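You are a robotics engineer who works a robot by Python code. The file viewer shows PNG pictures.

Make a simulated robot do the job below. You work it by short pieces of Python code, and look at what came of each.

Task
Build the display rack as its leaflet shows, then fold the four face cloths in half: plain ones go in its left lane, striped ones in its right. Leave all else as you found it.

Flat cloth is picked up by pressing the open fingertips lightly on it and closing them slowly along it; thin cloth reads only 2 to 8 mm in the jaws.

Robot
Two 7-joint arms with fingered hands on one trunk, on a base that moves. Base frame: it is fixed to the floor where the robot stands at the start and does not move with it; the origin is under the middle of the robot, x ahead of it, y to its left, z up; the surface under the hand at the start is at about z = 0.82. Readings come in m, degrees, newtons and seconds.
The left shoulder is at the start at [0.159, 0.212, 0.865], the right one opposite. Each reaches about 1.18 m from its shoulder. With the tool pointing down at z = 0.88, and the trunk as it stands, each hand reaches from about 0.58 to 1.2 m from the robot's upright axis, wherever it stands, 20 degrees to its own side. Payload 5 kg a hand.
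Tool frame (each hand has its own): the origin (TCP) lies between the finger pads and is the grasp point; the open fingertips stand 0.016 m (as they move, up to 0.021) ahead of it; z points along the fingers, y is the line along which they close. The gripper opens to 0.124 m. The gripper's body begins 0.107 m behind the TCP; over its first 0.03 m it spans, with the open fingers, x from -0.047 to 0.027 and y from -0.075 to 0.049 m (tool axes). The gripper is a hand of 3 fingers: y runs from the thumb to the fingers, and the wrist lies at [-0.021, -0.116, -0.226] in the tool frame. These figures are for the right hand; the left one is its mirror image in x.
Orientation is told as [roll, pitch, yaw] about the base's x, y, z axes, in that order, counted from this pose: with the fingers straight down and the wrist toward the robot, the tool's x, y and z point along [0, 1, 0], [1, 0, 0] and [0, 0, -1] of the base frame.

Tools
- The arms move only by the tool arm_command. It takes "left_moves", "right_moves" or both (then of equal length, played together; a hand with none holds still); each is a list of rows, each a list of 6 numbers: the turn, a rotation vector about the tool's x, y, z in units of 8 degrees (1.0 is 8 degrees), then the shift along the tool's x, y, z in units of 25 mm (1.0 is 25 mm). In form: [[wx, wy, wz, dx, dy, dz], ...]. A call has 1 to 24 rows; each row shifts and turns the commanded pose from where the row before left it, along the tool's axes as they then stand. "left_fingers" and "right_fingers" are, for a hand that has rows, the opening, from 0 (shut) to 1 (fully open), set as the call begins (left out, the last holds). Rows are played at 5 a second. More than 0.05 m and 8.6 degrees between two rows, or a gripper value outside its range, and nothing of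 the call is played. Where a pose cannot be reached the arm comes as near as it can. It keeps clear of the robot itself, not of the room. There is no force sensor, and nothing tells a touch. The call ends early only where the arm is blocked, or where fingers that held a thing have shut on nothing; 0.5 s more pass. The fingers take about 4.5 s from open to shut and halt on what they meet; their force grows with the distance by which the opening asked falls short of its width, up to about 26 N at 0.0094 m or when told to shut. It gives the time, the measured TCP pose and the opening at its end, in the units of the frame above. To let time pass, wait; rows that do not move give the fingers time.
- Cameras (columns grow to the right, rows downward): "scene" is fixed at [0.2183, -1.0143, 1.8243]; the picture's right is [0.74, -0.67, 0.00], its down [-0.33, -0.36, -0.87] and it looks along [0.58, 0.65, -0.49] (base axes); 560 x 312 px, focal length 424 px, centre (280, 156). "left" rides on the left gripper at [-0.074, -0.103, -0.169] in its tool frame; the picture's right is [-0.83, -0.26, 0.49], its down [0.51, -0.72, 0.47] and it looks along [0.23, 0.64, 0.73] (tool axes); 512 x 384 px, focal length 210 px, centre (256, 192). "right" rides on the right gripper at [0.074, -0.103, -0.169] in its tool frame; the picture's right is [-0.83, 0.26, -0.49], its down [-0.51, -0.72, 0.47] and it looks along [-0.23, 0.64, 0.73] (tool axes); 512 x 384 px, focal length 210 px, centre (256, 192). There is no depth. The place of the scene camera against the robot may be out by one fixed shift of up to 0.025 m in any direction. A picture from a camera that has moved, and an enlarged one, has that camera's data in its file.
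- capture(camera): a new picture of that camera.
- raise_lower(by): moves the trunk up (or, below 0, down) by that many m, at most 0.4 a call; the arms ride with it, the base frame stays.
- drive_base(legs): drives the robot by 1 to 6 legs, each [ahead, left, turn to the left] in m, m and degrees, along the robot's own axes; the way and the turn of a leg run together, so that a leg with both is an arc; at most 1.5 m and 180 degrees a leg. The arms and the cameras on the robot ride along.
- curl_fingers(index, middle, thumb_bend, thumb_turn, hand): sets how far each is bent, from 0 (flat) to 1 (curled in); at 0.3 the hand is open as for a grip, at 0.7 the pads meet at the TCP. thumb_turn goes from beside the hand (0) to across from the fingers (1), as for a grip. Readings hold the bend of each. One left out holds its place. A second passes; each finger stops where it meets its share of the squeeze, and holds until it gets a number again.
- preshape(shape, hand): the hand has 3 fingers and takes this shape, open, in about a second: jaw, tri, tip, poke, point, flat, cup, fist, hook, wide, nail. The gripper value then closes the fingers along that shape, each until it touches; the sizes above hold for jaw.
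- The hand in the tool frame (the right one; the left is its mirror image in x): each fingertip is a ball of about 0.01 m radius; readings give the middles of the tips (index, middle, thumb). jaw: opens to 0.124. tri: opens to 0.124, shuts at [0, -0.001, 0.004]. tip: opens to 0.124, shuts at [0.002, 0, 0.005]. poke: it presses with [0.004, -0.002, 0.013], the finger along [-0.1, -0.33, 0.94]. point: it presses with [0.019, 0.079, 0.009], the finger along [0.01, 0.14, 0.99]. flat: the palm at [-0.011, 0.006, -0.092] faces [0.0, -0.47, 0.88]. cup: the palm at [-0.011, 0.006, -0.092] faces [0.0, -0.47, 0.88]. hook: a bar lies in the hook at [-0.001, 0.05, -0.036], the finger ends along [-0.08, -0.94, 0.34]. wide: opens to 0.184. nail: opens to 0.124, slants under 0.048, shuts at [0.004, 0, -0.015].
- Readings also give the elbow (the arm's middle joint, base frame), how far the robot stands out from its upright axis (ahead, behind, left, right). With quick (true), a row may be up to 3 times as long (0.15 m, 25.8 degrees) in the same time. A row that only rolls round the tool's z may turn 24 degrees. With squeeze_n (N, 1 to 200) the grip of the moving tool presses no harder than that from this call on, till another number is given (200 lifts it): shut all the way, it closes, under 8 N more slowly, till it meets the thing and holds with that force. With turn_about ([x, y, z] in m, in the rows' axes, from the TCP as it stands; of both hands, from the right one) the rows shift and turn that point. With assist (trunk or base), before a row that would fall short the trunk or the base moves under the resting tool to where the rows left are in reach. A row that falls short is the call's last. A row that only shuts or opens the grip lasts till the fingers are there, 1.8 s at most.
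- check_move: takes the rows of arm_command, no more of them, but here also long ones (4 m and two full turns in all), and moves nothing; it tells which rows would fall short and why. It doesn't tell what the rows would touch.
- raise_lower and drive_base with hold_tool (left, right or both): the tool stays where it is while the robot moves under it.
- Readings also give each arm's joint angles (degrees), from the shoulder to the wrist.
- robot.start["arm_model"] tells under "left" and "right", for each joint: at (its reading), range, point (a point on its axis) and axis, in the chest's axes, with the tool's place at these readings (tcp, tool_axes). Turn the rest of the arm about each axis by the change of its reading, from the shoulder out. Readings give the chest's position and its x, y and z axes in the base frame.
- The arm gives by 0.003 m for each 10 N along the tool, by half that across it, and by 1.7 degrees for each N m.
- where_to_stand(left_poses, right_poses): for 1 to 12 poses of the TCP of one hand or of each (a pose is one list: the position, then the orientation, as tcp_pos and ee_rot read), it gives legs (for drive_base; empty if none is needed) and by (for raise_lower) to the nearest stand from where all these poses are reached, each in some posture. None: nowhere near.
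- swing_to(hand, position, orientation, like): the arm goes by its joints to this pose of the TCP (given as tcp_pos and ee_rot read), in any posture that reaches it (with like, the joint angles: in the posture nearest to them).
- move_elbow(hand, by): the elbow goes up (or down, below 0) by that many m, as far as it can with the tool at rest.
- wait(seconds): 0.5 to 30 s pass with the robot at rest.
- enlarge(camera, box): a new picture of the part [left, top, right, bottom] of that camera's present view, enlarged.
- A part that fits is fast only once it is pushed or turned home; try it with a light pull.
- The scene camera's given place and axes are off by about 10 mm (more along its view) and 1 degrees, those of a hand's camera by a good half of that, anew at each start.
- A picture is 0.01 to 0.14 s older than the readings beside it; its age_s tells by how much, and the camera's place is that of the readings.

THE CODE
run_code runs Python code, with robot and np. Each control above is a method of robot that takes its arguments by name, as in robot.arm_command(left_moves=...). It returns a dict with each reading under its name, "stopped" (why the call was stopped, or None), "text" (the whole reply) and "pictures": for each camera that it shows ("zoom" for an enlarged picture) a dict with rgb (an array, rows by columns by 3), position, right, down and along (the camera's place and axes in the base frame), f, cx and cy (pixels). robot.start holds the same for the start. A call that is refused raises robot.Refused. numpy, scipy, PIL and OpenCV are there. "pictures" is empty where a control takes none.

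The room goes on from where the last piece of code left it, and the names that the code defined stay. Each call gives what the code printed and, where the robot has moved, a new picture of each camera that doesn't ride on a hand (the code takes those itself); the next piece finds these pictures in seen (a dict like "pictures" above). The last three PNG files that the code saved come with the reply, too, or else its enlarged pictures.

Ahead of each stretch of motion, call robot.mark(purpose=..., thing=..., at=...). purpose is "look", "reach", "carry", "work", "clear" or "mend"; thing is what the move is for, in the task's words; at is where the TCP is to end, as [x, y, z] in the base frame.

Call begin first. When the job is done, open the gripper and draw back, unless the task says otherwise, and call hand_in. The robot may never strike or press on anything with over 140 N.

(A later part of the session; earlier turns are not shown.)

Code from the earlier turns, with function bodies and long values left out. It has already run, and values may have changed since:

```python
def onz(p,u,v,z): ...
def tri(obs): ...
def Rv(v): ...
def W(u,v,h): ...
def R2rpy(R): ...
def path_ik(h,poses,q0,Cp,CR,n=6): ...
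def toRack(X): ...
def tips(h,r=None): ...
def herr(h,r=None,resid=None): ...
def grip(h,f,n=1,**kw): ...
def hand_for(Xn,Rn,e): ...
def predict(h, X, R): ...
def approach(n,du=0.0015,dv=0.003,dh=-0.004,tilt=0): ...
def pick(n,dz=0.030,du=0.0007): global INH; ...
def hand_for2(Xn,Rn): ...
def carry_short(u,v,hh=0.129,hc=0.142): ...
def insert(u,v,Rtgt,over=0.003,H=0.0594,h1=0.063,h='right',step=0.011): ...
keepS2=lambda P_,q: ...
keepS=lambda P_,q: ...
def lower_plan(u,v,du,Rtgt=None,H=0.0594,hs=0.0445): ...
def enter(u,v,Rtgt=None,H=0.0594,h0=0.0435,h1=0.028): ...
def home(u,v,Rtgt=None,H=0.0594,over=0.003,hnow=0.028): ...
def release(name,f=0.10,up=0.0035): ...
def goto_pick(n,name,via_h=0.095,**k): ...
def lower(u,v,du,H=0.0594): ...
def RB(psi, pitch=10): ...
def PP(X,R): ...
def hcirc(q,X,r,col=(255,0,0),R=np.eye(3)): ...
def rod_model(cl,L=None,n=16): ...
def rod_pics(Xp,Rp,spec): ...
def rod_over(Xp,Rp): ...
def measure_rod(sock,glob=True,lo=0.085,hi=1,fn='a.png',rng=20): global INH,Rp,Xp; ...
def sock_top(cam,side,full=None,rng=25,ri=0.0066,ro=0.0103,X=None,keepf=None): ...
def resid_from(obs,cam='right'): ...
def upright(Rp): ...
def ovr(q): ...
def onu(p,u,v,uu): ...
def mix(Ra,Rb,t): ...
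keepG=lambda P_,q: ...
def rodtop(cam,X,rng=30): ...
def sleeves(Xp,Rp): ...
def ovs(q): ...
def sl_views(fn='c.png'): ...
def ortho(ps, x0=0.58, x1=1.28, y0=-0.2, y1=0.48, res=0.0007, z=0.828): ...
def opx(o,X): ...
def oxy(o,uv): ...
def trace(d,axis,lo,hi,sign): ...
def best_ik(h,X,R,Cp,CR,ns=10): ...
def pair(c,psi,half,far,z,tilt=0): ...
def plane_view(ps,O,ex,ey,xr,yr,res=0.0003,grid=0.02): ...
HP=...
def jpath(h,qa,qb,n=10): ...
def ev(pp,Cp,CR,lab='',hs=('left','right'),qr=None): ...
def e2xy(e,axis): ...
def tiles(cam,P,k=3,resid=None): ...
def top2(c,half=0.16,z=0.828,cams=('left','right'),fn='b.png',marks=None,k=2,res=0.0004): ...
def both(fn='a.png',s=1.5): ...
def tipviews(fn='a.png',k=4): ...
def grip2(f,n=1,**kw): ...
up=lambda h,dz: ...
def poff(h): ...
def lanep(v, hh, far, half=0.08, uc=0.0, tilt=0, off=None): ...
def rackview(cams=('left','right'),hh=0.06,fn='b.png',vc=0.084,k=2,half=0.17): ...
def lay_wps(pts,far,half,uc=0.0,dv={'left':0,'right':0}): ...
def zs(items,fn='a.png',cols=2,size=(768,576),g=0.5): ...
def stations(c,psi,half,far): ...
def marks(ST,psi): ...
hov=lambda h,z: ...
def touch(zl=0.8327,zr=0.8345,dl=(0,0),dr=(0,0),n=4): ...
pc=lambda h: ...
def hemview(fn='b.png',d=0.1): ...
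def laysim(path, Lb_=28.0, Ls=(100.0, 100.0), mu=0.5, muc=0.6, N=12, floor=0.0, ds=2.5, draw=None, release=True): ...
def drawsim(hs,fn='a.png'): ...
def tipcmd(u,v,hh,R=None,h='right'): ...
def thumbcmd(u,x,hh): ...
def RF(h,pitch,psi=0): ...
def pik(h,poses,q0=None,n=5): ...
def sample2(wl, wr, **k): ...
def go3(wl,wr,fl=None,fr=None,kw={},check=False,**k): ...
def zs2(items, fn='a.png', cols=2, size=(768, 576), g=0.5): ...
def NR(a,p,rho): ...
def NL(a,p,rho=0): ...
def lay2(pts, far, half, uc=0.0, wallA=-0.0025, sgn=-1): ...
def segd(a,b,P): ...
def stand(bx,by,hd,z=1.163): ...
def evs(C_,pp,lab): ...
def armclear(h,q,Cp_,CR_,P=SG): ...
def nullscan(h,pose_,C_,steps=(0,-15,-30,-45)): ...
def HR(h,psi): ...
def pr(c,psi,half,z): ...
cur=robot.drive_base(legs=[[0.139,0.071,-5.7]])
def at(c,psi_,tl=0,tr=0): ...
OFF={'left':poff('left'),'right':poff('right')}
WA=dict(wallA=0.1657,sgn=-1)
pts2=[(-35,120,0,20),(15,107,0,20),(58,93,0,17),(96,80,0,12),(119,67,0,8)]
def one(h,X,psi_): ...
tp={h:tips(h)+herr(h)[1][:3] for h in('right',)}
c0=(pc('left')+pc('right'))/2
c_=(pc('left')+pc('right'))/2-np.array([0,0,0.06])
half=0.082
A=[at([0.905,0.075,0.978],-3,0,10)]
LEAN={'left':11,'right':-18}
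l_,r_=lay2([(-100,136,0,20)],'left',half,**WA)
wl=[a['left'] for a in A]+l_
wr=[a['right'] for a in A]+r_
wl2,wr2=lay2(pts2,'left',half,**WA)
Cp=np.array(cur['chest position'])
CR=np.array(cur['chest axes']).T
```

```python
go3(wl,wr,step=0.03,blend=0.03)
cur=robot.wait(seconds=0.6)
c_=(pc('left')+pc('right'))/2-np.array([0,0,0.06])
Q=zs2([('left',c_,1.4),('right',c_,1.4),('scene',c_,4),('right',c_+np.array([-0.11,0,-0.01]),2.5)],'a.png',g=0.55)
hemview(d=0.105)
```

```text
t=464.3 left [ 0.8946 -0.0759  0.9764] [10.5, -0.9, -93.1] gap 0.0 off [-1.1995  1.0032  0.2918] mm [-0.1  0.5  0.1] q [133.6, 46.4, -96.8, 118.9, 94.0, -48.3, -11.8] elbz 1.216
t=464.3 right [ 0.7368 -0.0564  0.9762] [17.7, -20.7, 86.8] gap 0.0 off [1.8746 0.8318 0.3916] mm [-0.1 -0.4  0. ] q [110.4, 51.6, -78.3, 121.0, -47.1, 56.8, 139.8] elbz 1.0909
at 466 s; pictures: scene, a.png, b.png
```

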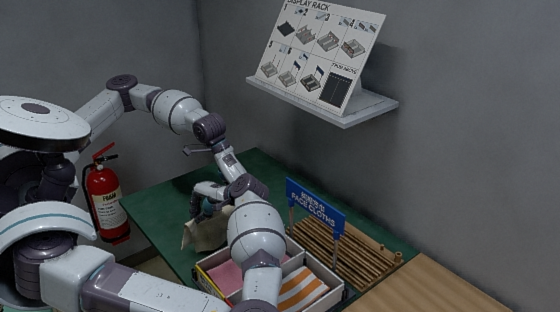

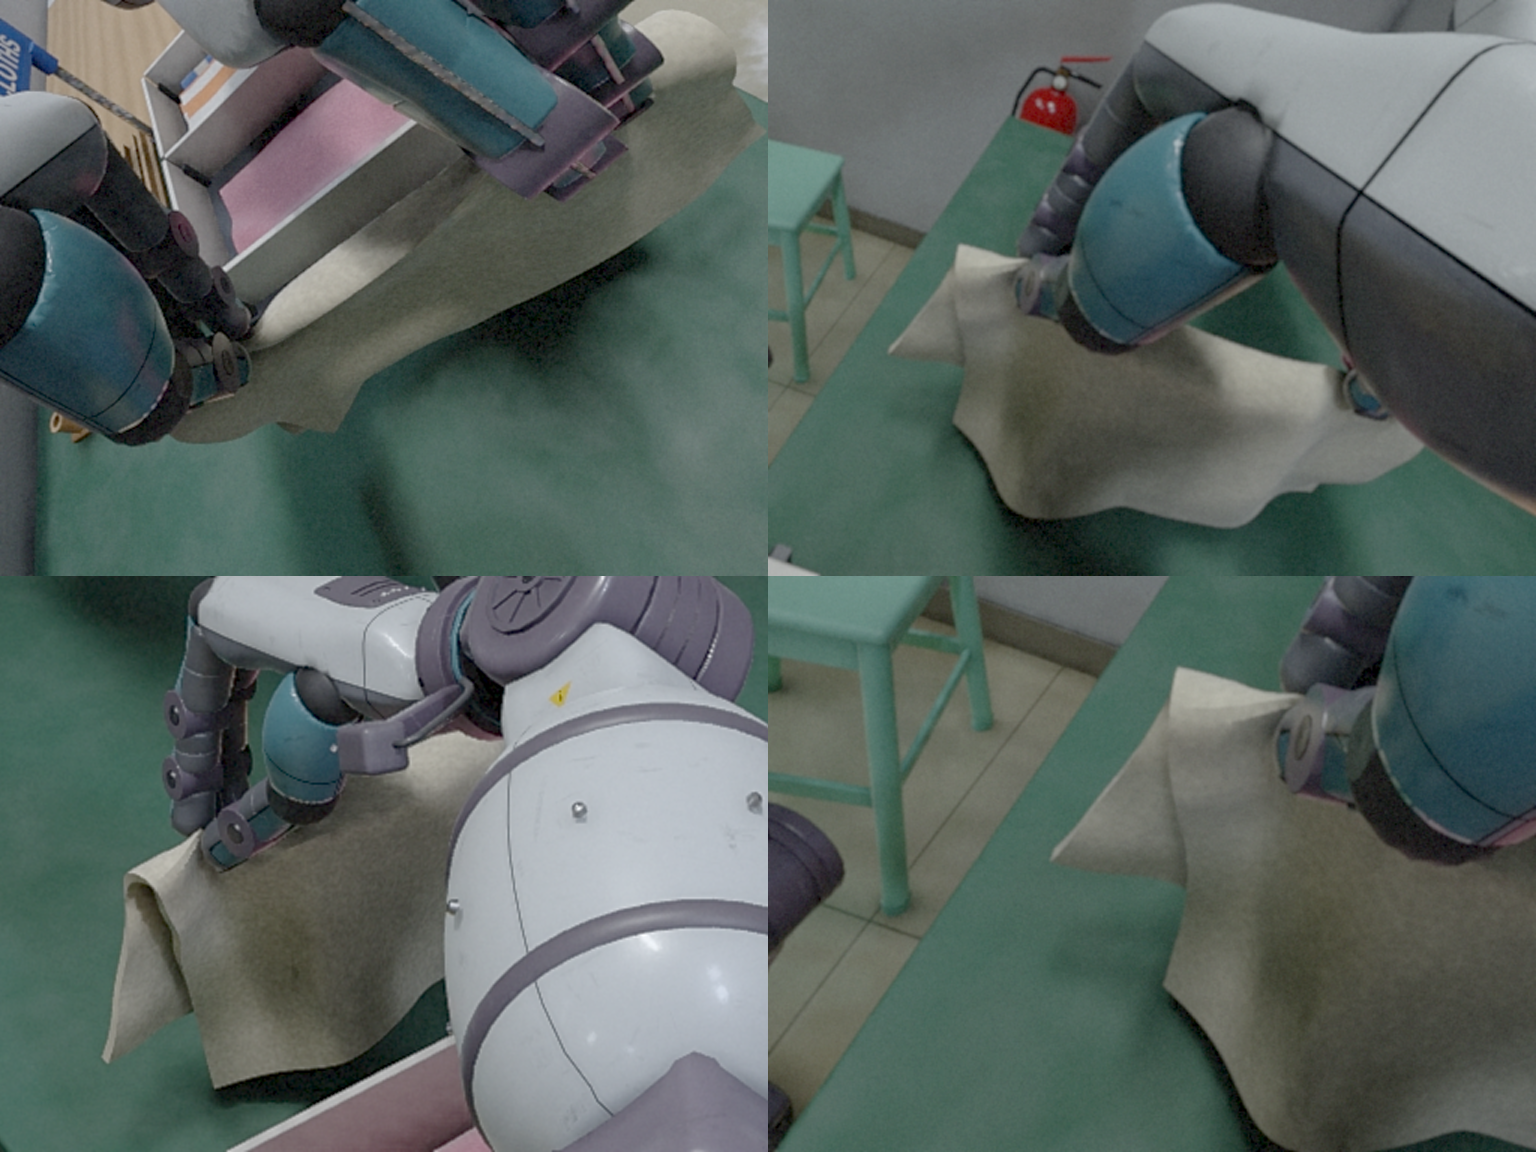

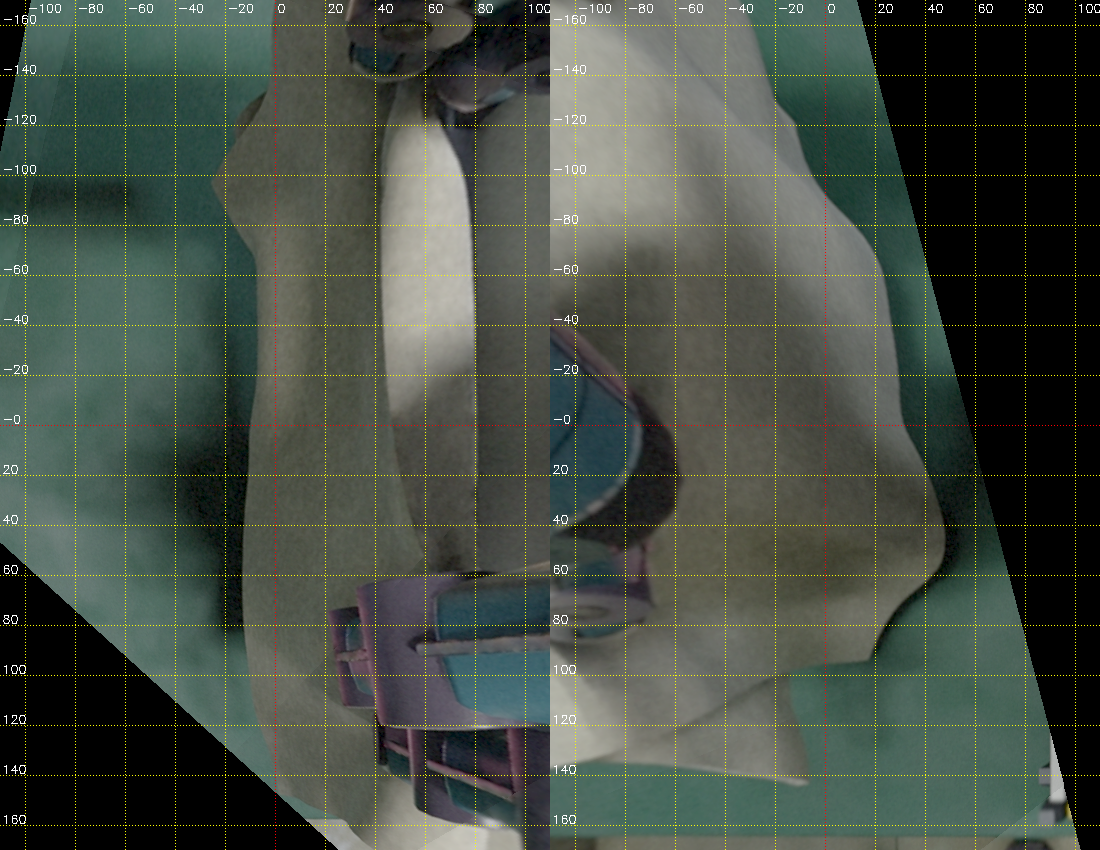

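```python
pr_=toRack(pc('right')); pl_=toRack(pc('left')); print('pinches',pr_.round(3),pl_.round(3))
for nm,o in (('nearL',[(Q[2],106,1061),(Q[3],1053,857)]),('nearR',[(Q[2],215,1088),(Q[3],1165,985)]),('apex',[(Q[2],130,877),(Q[3],1178,668)]),('pleat',[(Q[2],335,1066),(Q[3],1290,1150)])):
    X,r=tri(o); print(nm,(toRack(X)*1000).round(),np.round(r,4),'dist',round(np.linalg.norm(X-pc('right'))*1000))
Q=zs2([('left',pc('left')+np.array([0.02,0,-0.09]),4),('right',pc('left')+np.array([0.02,0,-0.08]),3.5)],'a.png',g=0.55)
```

```text
pinches [-0.08   0.266  0.135] [0.08  0.267 0.136]
nearL [-142.  271.   39.] [0.0004 0.0004] dist 115
nearR [-95. 268.  -2.] [0.0004 0.0004] dist 139
apex [-119.  272.  129.] [0.0004 0.0004] dist 39
pleat [-49. 230.  11.] [0.0049 0.0049] dist 133
at 466 s; pictures: a.png
```

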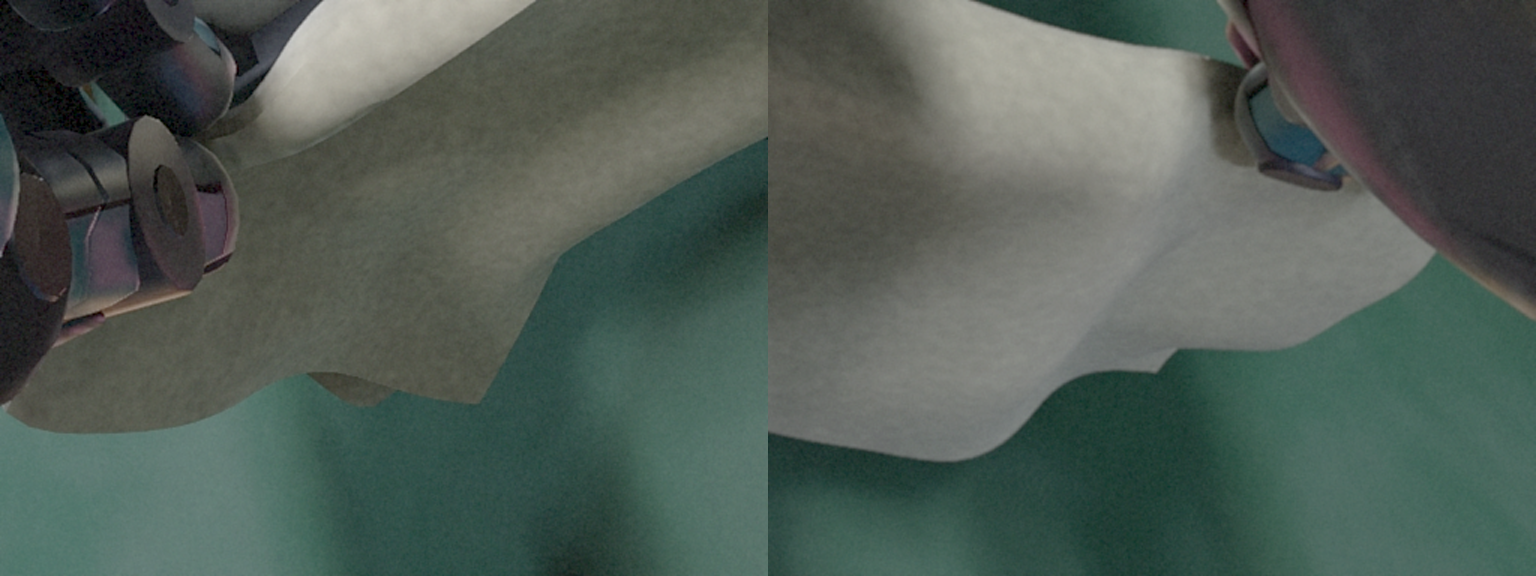

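```python
def lay3(pts,half,uc,wallA,sgn):
    # per point: (xl,hl,tl,leanl),(xr,hr,tr,leanr)
    global LEAN
    L_={'left':[],'right':[]}
    for pl,pr_ in pts:
        LEAN={'left':pl[3],'right':pr_[3]}
        for h,p in (('left',pl),('right',pr_)):
            L_[h].append(lanep(wallA+sgn*p[0]/1000,p[1]/1000,'left',half,uc=uc,tilt=p[2],off=OFF)[h])
    return L_['left'],L_['right']
P3=[((-38,124,0,11),(-38,134,20,-17)),((12,108,4,11),(14,116,20,-15)),((56,94,6,10),(62,99,18,-12)),((96,81,4,9),(104,84,13,-10)),((121,69,0,8),(137,72,8,-8))]
wl2,wr2=lay3(P3,0.0835,0.003,**WA)
go3(wl2,wr2,check=True,step=0.02,blend=0.012)
go3(wl2,wr2,step=0.02,blend=0.012)
c_=W(0,0.09,0.03)
Q=zs2([('left',c_,1.3),('right',c_,1.3),('scene',c_,4),('right',c_+np.array([-0.11,0.04,0]),2.5)],'a.png',g=0.55)
rackview(hh=0.025,vc=0.084)
```

```text
15 every row is in reach
left fingertips at the last pose, as now bent (base frame): [[0.882, -0.296, 0.904], [0.904, -0.295, 0.909], [0.89, -0.278, 0.906]]
right fingertips at the last pose, as now bent (base frame): [[0.72, -0.285, 0.909], [0.739, -0.287, 0.907], [0.725, -0.304, 0.907]]
t=469.3 left [ 0.8869 -0.2976  0.9099] [7.8, -0.8, -93.2] gap 0.0 off [-2.1246  0.612   0.6557] mm [ 0.   0.2 -0. ] q [128.1, 19.1, -98.4, 100.4, 85.7, -44.7, 0.3] elbz 1.19
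t=469.3 right [ 0.7247 -0.2919  0.9126] [8.0, -9.1, 87.2] gap 0.0 off [1.6895 0.9937 0.3628] mm [ 0.3 -0.   0.4] q [106.3, 72.9, -76.1, 118.0, -51.9, 71.1, 120.4] elbz 1.1111
at 469 s; pictures: scene, a.png, b.png
```

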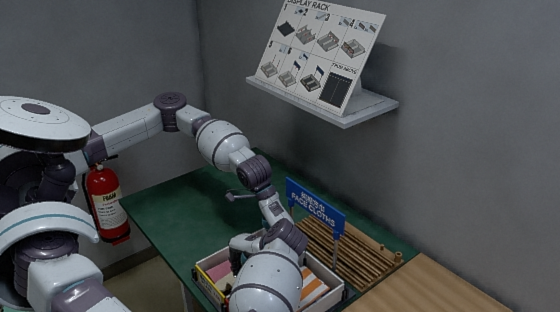

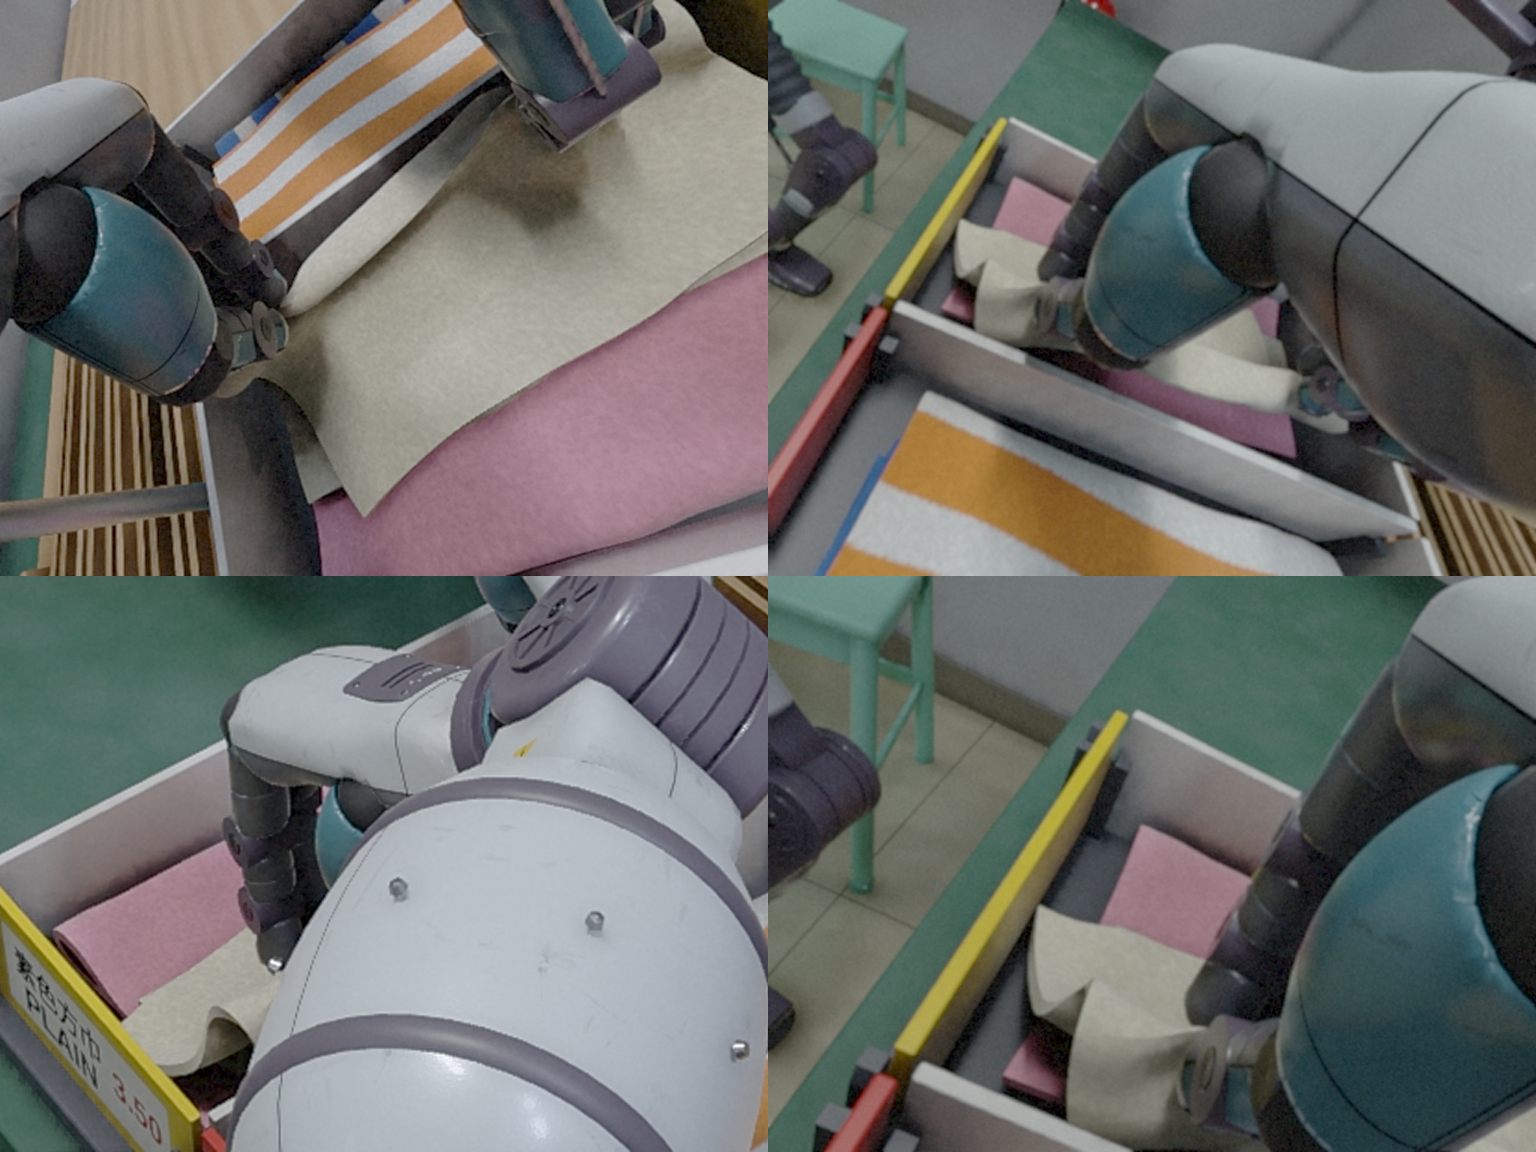

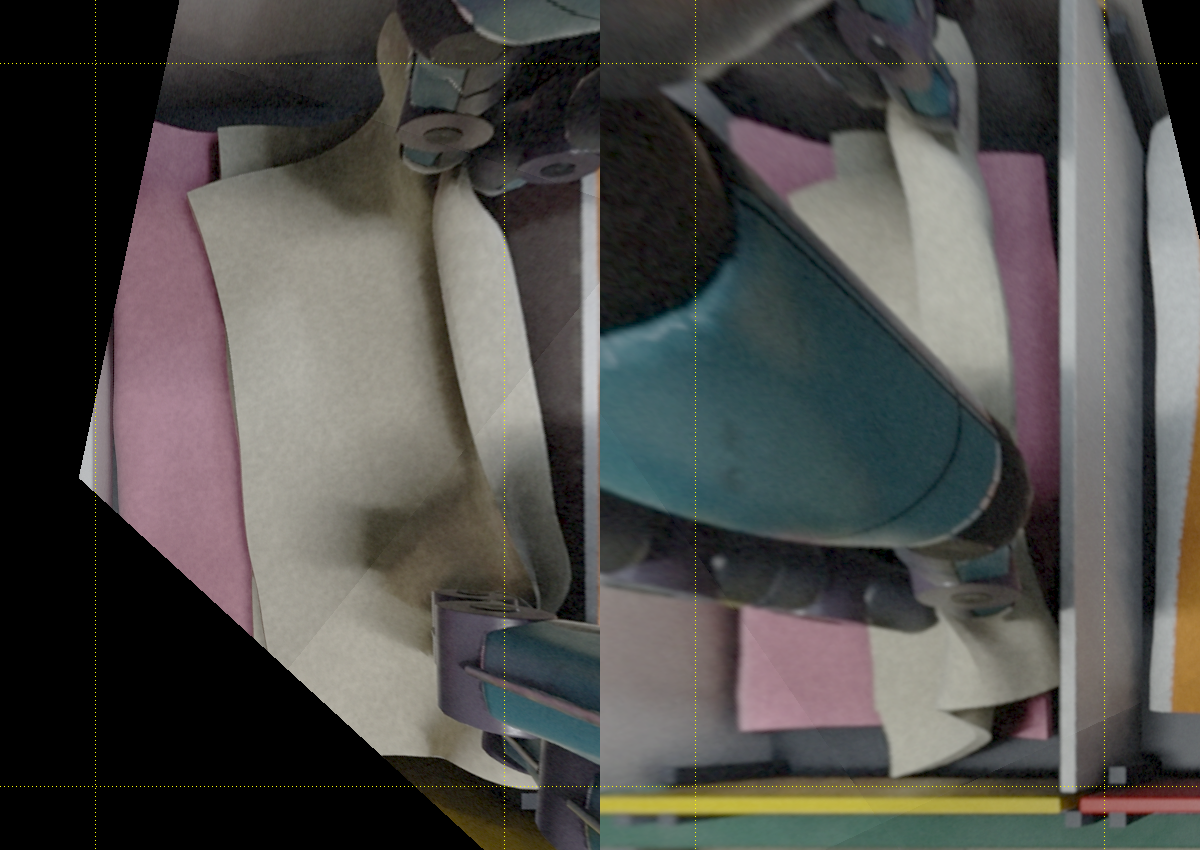

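```python
def lay4(pts,half,wallA,sgn):
    L_,R_=[],[]
    for pl,pr_,uc in pts:
        a,b=lay3([(pl,pr_)],half,uc/1000,wallA,sgn); L_+=a; R_+=b
    return L_,R_
robot.mark(purpose='mend',thing='cream plain face cloth',at=lay3([((116,49,0,5),(116,49,4,-5))],0.0835,0.005,**WA)[0][0][0].round(3).tolist())
wl,wr=lay4([((88,118,0,9),(100,126,8,-12),3),((52,156,0,11),(58,176,8,-16),-6),((24,158,0,11),(22,178,8,-18),-22)],0.0835,**WA)
go3(wl,wr,check=True,step=0.02,blend=0.015)
go3(wl,wr,step=0.02,blend=0.015)
cur=robot.wait(seconds=0.6)
c_=(pc('left')+pc('right'))/2-np.array([0,0,0.08])
Q=zs2([('left',c_,1.4),('right',c_,1.4),('scene',c_+np.array([-0.1,0,0]),5),('right',c_+np.array([-0.11,0,-0.01]),2.5)],'a.png',g=0.55)
```

```text
11 every row is in reach
left fingertips at the last pose, as now bent (base frame): [[0.862, -0.197, 0.993], [0.885, -0.197, 0.999], [0.871, -0.18, 0.995]]
right fingertips at the last pose, as now bent (base frame): [[0.701, -0.169, 1.015], [0.719, -0.17, 1.01], [0.706, -0.188, 1.012]]
t=472.0 left [ 0.8674 -0.1997  0.9984] [10.5, -0.9, -93.1] gap 0.0 off [-1.9417  0.2551  0.2672] mm [-0.1  0.5  0.1] q [135.9, 31.3, -96.1, 113.5, 89.5, -48.4, 0.8] elbz 1.2439
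t=472.0 right [ 0.7065 -0.1755  1.0171] [17.9, -8.8, 86.8] gap 0.0 off [ 2.0488  1.0604 -0.7871] mm [ 0.  -0.1  0.1] q [116.3, 61.8, -75.1, 122.2, -46.3, 72.9, 143.5] elbz 1.1323
at 473 s; pictures: scene, a.png
```

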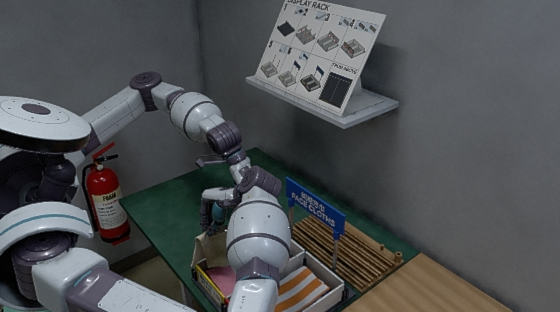

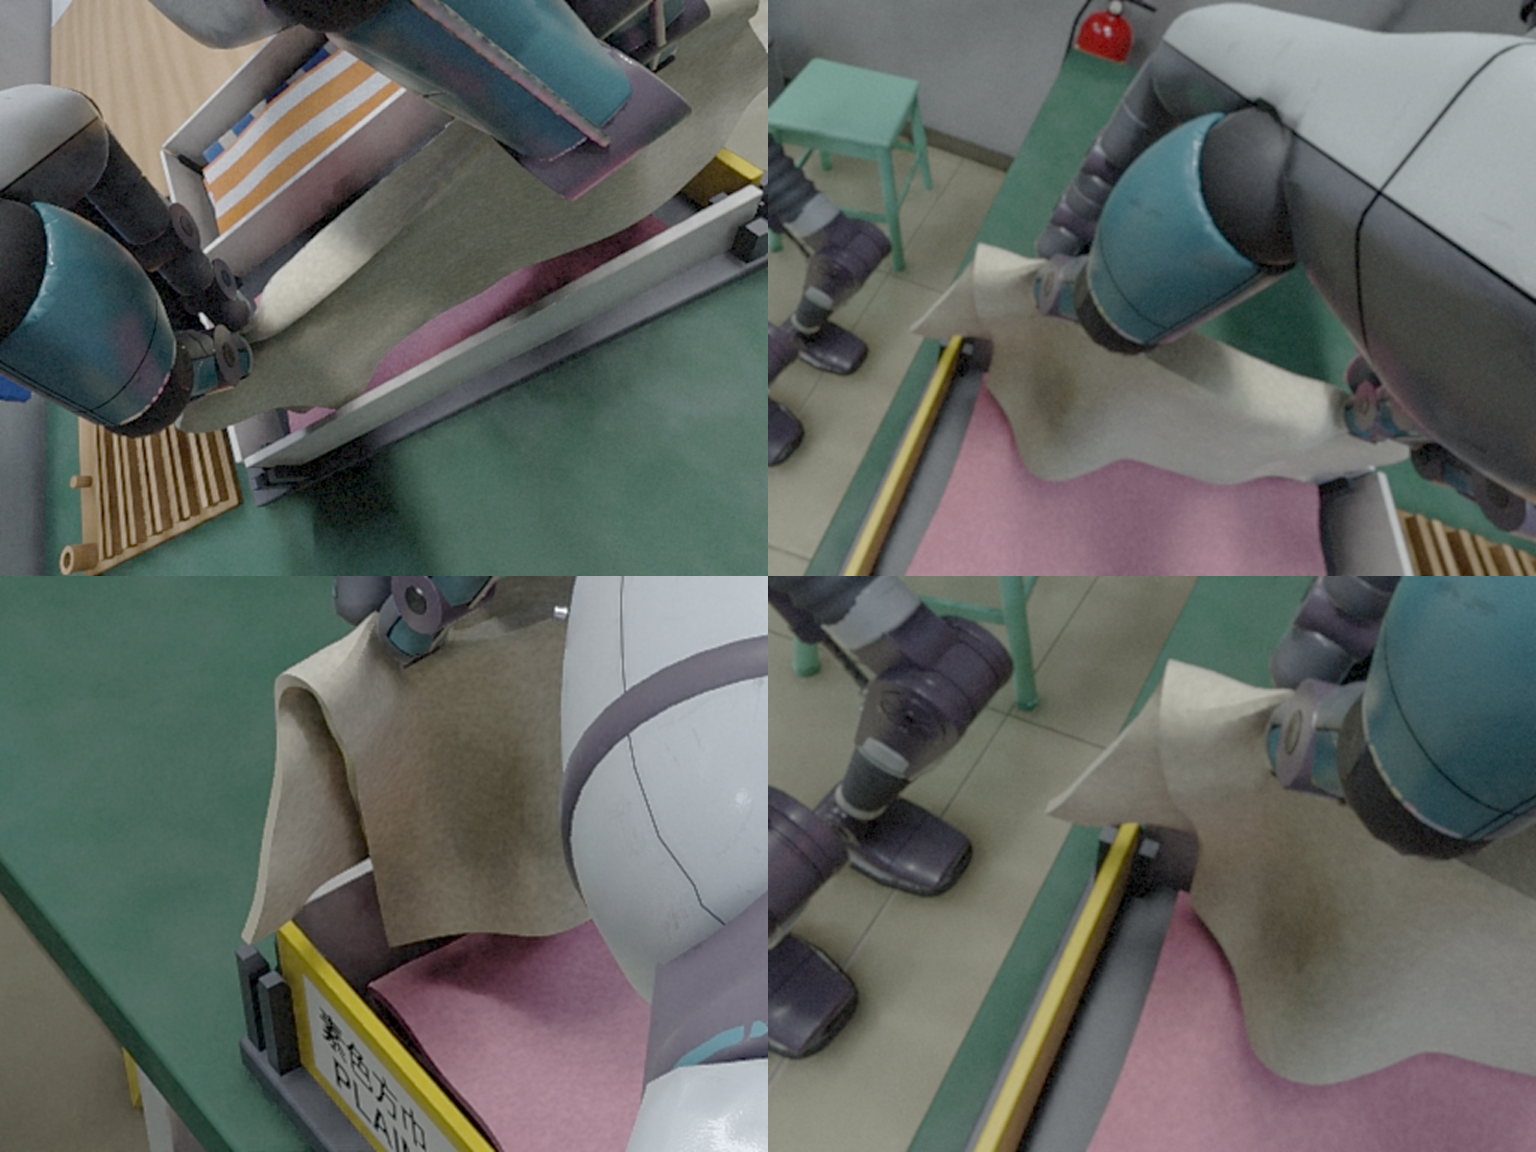

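```python
print('pinches',toRack(pc('right')).round(3),toRack(pc('left')).round(3))
for nm,o in (('nearL',[(Q[2],246,941),(Q[3],1049,811)]),('nearR',[(Q[2],391,946),(Q[3],1190,891)]),('pleat',[(Q[2],545,936),(Q[3],1300,1082)]),('pink corner',[(Q[2],370,987),(Q[3],1181,892)])):
    X,r=tri(o); print(nm,(toRack(X)*1000).round(),np.round(r,4),'dist',round(np.linalg.norm(X-pc('right'))*1000))
```

```text
pinches [-0.104  0.145  0.177] [0.059 0.143 0.158]
nearL [-170.  141.   82.] [0.0002 0.0002] dist 116
nearR [-117.  149.   41.] [0.0006 0.0006] dist 137
pleat [-73. 103.  55.] [0.0091 0.0091] dist 132
pink corner [-122.  158.   17.] [0.0003 0.0003] dist 161
at 473 s; pictures: none, as the robot has not moved
```

```python
wl,wr=lay4([((26,153,0,11),(24,154,8,-18),-21),((27,149,0,11),(27,147,8,-18),2),((31,143,0,10),(33,136,8,-17),27)],0.0835,**WA)
go3(wl,wr,check=True,step=0.01,blend=0.006)
go3(wl,wr,step=0.01,blend=0.006)
c_=(pc('left')+pc('right'))/2-np.array([0,0,0.08])
Q=zs2([('left',c_,1.4),('right',c_,1.4),('scene',c_+np.array([-0.12,0,-0.01]),5),('right',c_+np.array([-0.13,0,-0.01]),2.5)],'a.png',g=0.55)
```

```text
10 every row is in reach
left fingertips at the last pose, as now bent (base frame): [[0.911, -0.207, 0.978], [0.933, -0.206, 0.983], [0.919, -0.19, 0.98]]
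right fingertips at the last pose, as now bent (base frame): [[0.749, -0.182, 0.973], [0.768, -0.184, 0.969], [0.755, -0.202, 0.971]]
t=476.6 left [ 0.9153 -0.2095  0.9833] [9.9, -1.1, -93.0] gap 0.0 off [-2.5698  0.1806  0.0398] mm [-0.3  0.1  0.2] q [133.3, 29.8, -96.0, 106.2, 92.7, -47.9, -6.7] elbz 1.226
t=476.6 right [ 0.7549 -0.1901  0.9768] [17.1, -9.0, 86.6] gap 0.0 off [1.8372 0.1004 0.631 ] mm [ 0.2  0.1 -0.1] q [113.0, 59.0, -76.2, 115.4, -49.2, 73.6, 138.1] elbz 1.1131
at 477 s; pictures: scene, a.png
```

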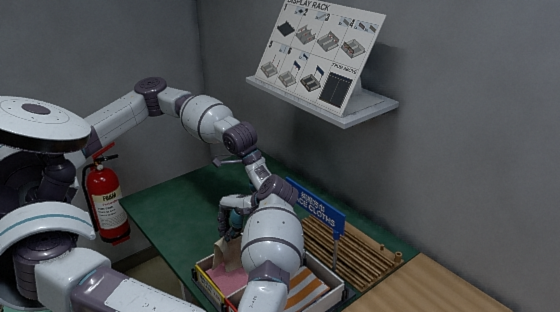

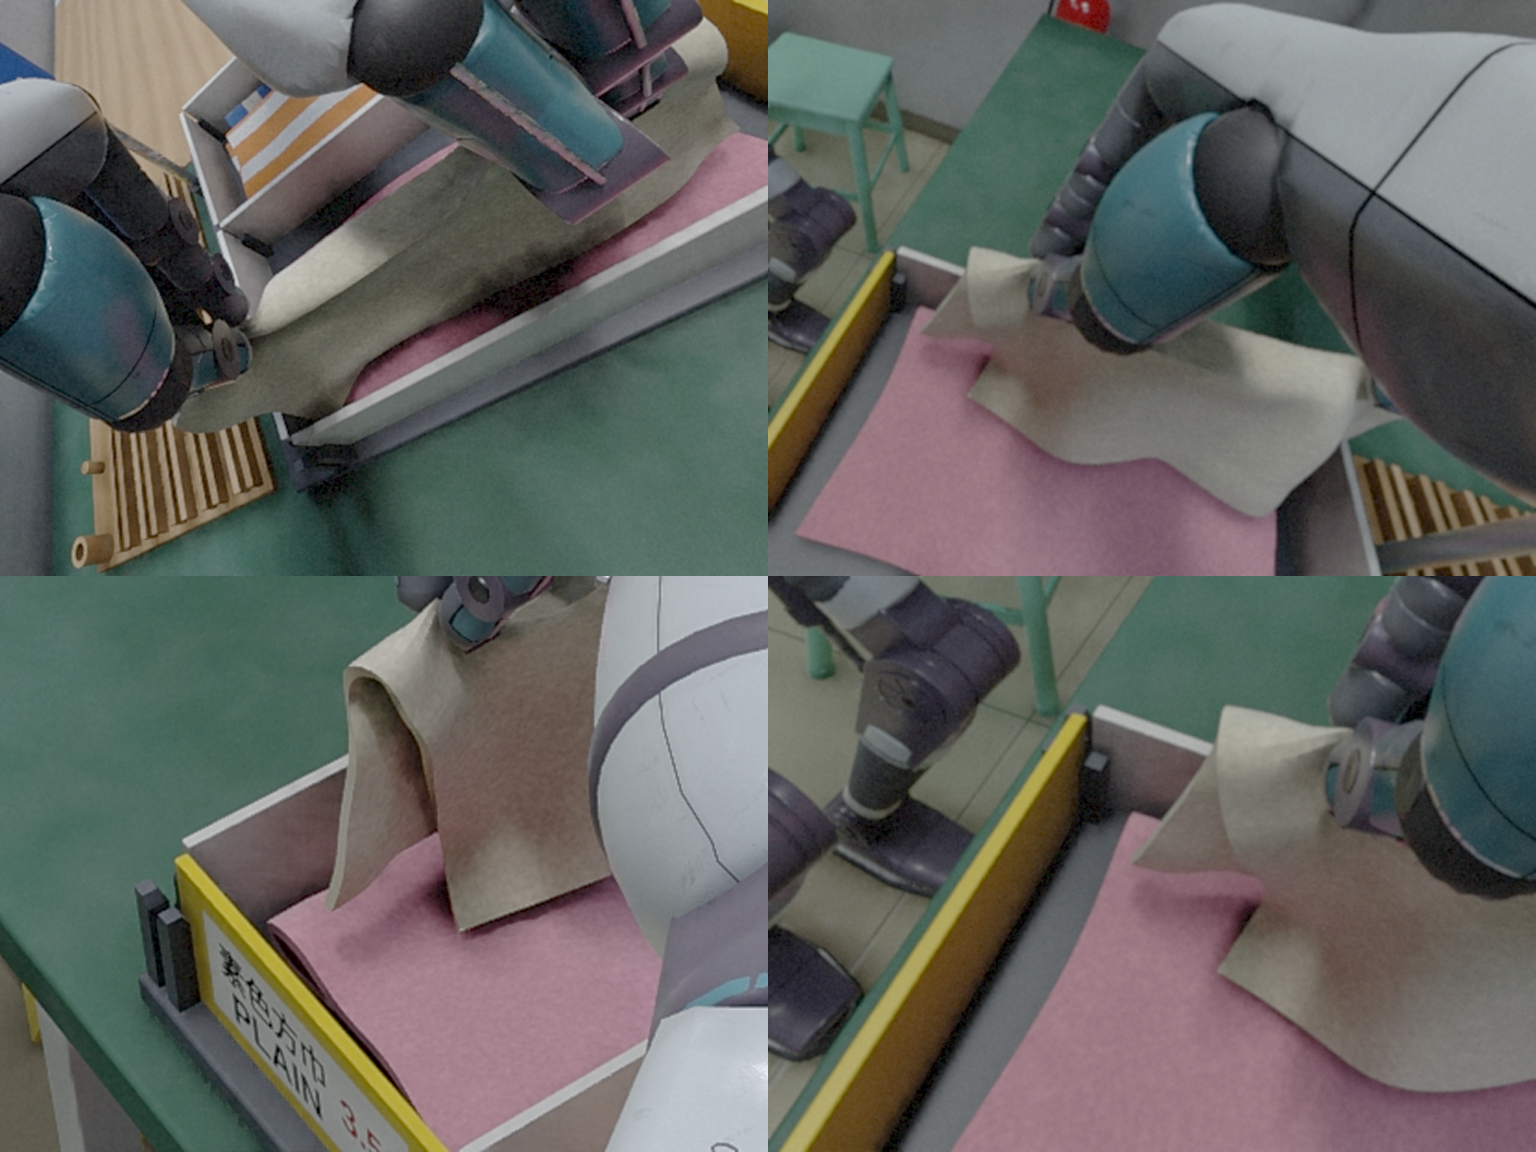

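```python
print('pinches',toRack(pc('right')).round(3),toRack(pc('left')).round(3))
for nm,o in (('nearL',[(Q[2],331,908),(Q[3],1134,863)]),('nearR',[(Q[2],461,932),(Q[3],1219,971)]),('apex',[(Q[2],352,668),(Q[3],1226,708)])):
    X,r=tri(o); print(nm,(toRack(X)*1000).round(),np.round(r,4),'dist',round(np.linalg.norm(X-pc('right'))*1000))
```

```text
pinches [-0.055  0.133  0.137] [0.108 0.135 0.143]
nearL [-111.  132.   37.] [0.0009 0.0009] dist 114
nearR [-72. 117.  13.] [0.0005 0.0005] dist 126
apex [-92. 136. 129.] [0.0001 0.0001] dist 39
at 477 s; pictures: none, as the robot has not moved
```

```python
half=0.082
def two(Xl,Xr,ll=0,lr=0,tl=0,tr=0,ps_=-3):
    global LEAN
    LEAN={'left':ll,'right':lr}; d=np.array([np.cos(np.radians(ps_)),np.sin(np.radians(ps_)),0]); o=[]
    for h,X,t in(('left',Xl,tl),('right',Xr,tr)):
        R=Rv(d*np.radians(t))@HR(h,ps_); o.append((np.array(X)-R@OFF[h]-herr(h)[1][:3],R))
    return o
pl,pr_=pc('left'),pc('right'); print(pl,pr_)
S=[two(pl+[-0.005,0,0.045],pr_+[-0.005,0,0.068],10,-15,0,6),two([0.95,-0.05,1.02],[0.788,-0.04,1.035],8,-10),two([1.015,0.125,1.0],[0.855,0.135,0.975],4,-4),two([1.012,0.14,0.985],[0.855,0.15,0.938],2,-2)]
wl=[s[0] for s in S]; wr=[s[1] for s in S]
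print([round(float(np.linalg.norm(a_[0]-b_[0])),3) for a_,b_ in zip(wl,wr)])
go3(wl,wr,check=True,step=0.03,blend=0.02)
robot.mark(purpose='mend',thing='cream plain face cloth',at=[0.855,0.14,0.835])
go3(wl,wr,step=0.03,blend=0.02)
c_=(pc('left')+pc('right'))/2-np.array([0,0,0.08])
Q=zs2([('left',c_,1.4),('right',c_,1.4),('scene',c_+np.array([-0.08,0,-0.01]),5),('right',c_+np.array([-0.11,0,-0.03]),2.5)],'a.png',g=0.55)
```

```text
[ 0.9162 -0.2     0.9797] [ 0.7539 -0.193   0.9735]
[0.163, 0.163, 0.163, 0.165]
18 every row is in reach
left fingertips at the last pose, as now bent (base frame): [[1.004, 0.133, 0.984], [1.027, 0.134, 0.986], [1.013, 0.151, 0.985]]
right fingertips at the last pose, as now bent (base frame): [[0.852, 0.161, 0.936], [0.871, 0.159, 0.936], [0.857, 0.142, 0.937]]
t=481.0 left [1.012  0.1313 0.9874] [1.9, -1.1, -92.9] gap 0.0 off [ 0.3143  0.814  -1.2255] mm [-0.3  0.1  0.1] q [126.5, 60.5, -88.5, 100.0, 118.1, -65.5, -46.9] elbz 1.1749
t=481.0 right [0.8566 0.1538 0.9409] [2.2, -1.0, 86.9] gap 0.0 off [ 1.59    0.2699 -0.0942] mm [ 0.2  0.2 -0.1] q [121.7, 18.0, -88.1, 105.4, -80.0, 55.0, 166.4] elbz 1.1498
at 482 s; pictures: scene, a.png
```

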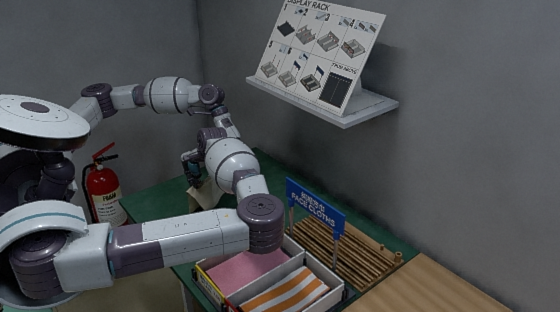

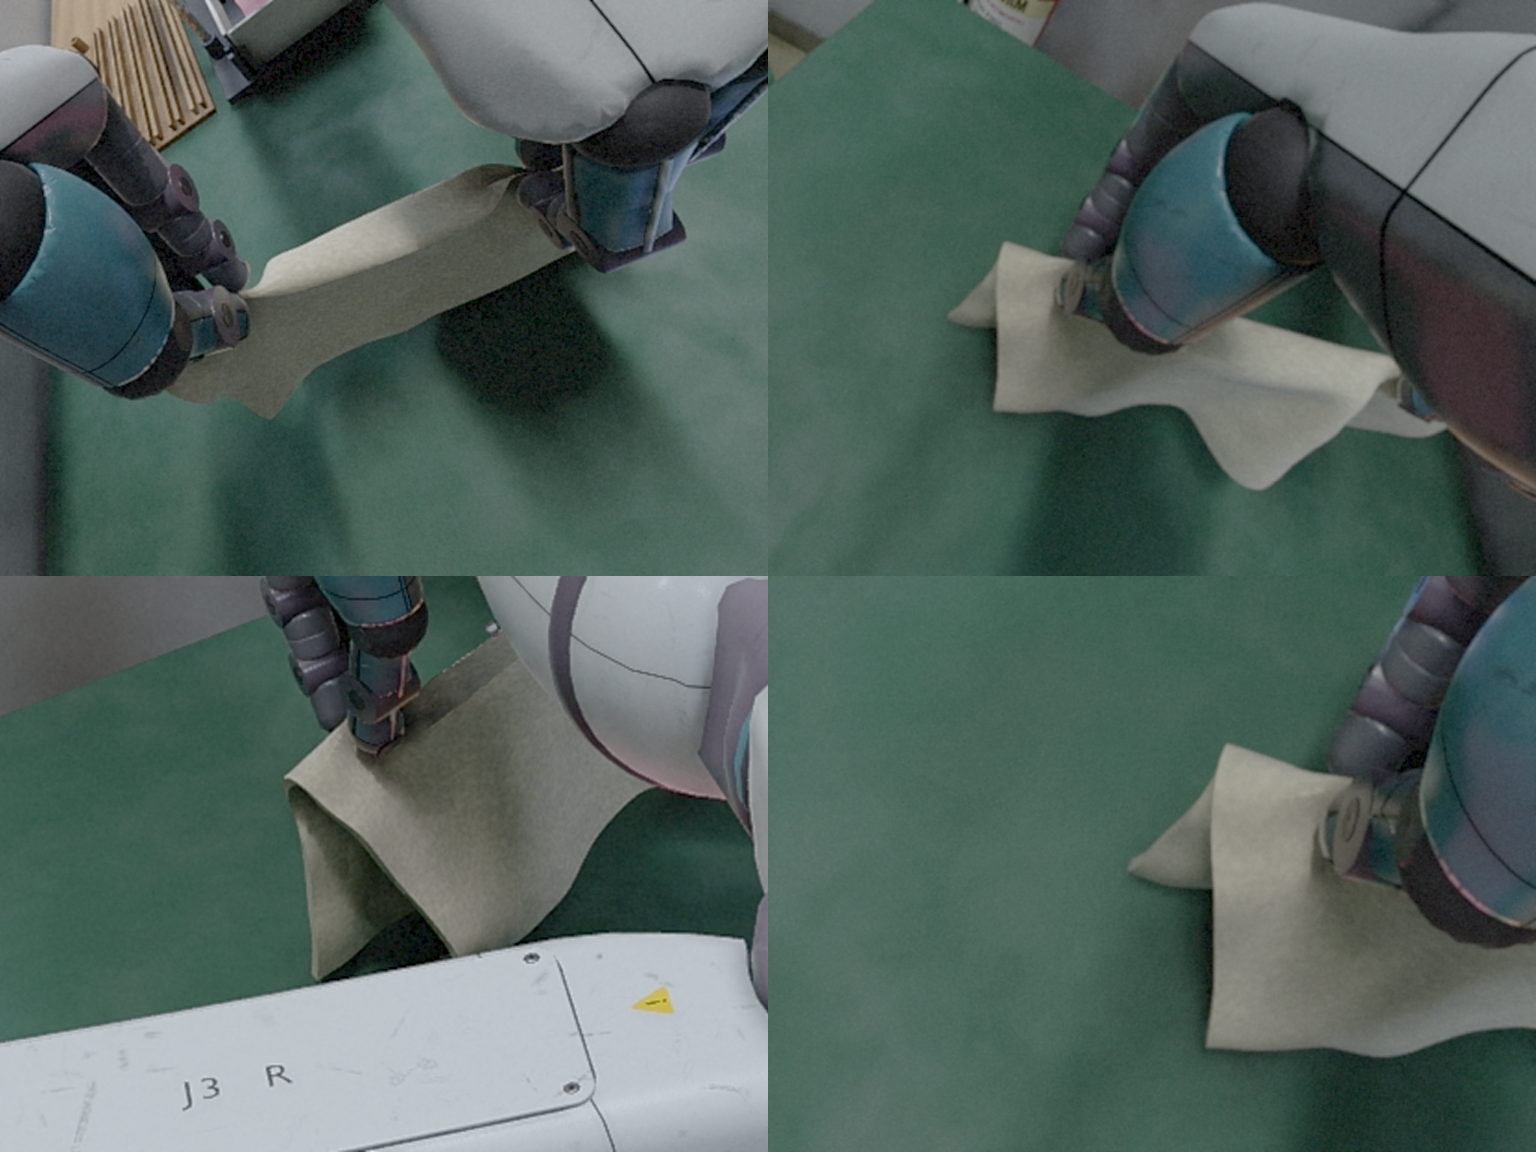

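```python
X,r=tri([(Q[2],318,980),(Q[3],1129,868)]); print('nearL',X.round(3),r,'nearR',onz(Q[3],1208,1046,0.829).round(3),pc('right').round(3))
S=[two([1.010,0.128,0.972],[0.855,0.125,0.922],1,-1),two([1.008,0.115,0.955],[0.855,0.108,0.897],0,0)]
wl=[s[0] for s in S]; wr=[s[1] for s in S]
print([round(float(np.linalg.norm(a_[0]-b_[0])),3) for a_,b_ in zip(wl,wr)])
go3(wl,wr,step=0.012,blend=0.008)
c_=pc('right')+np.array([0.02,0,-0.05])
Q=zs2([('left',c_,1.4),('right',c_,1.4),('scene',c_,5),('right',c_+np.array([-0.05,0,-0.0]),2.2)],'a.png',g=0.55)
O_=top2((0.92,0.11),half=0.17,z=0.831)
```

```text
nearL [0.821 0.149 0.828] [0.0005340899480099146, 0.0005340899480099588] nearR [0.866 0.106 0.829] [0.857 0.15  0.938]
[0.163, 0.164]
t=484.3 left [1.0079 0.1073 0.9567] [0.0, -1.0, -93.1] gap 0.0 off [ 0.5404  1.6734 -1.9117] mm [-0.2  0.  -0.1] q [123.9, 58.2, -88.8, 99.7, 117.3, -63.8, -45.7] elbz 1.1631
t=484.3 right [0.8563 0.1116 0.9   ] [0.4, -0.9, 87.2] gap 0.0 off [1.4695 0.2033 0.4099] mm [0.1 0.4 0.2] q [118.9, 22.9, -89.8, 108.4, -83.1, 53.3, 163.2] elbz 1.1271
at 485 s; pictures: scene, a.png, b.png
```

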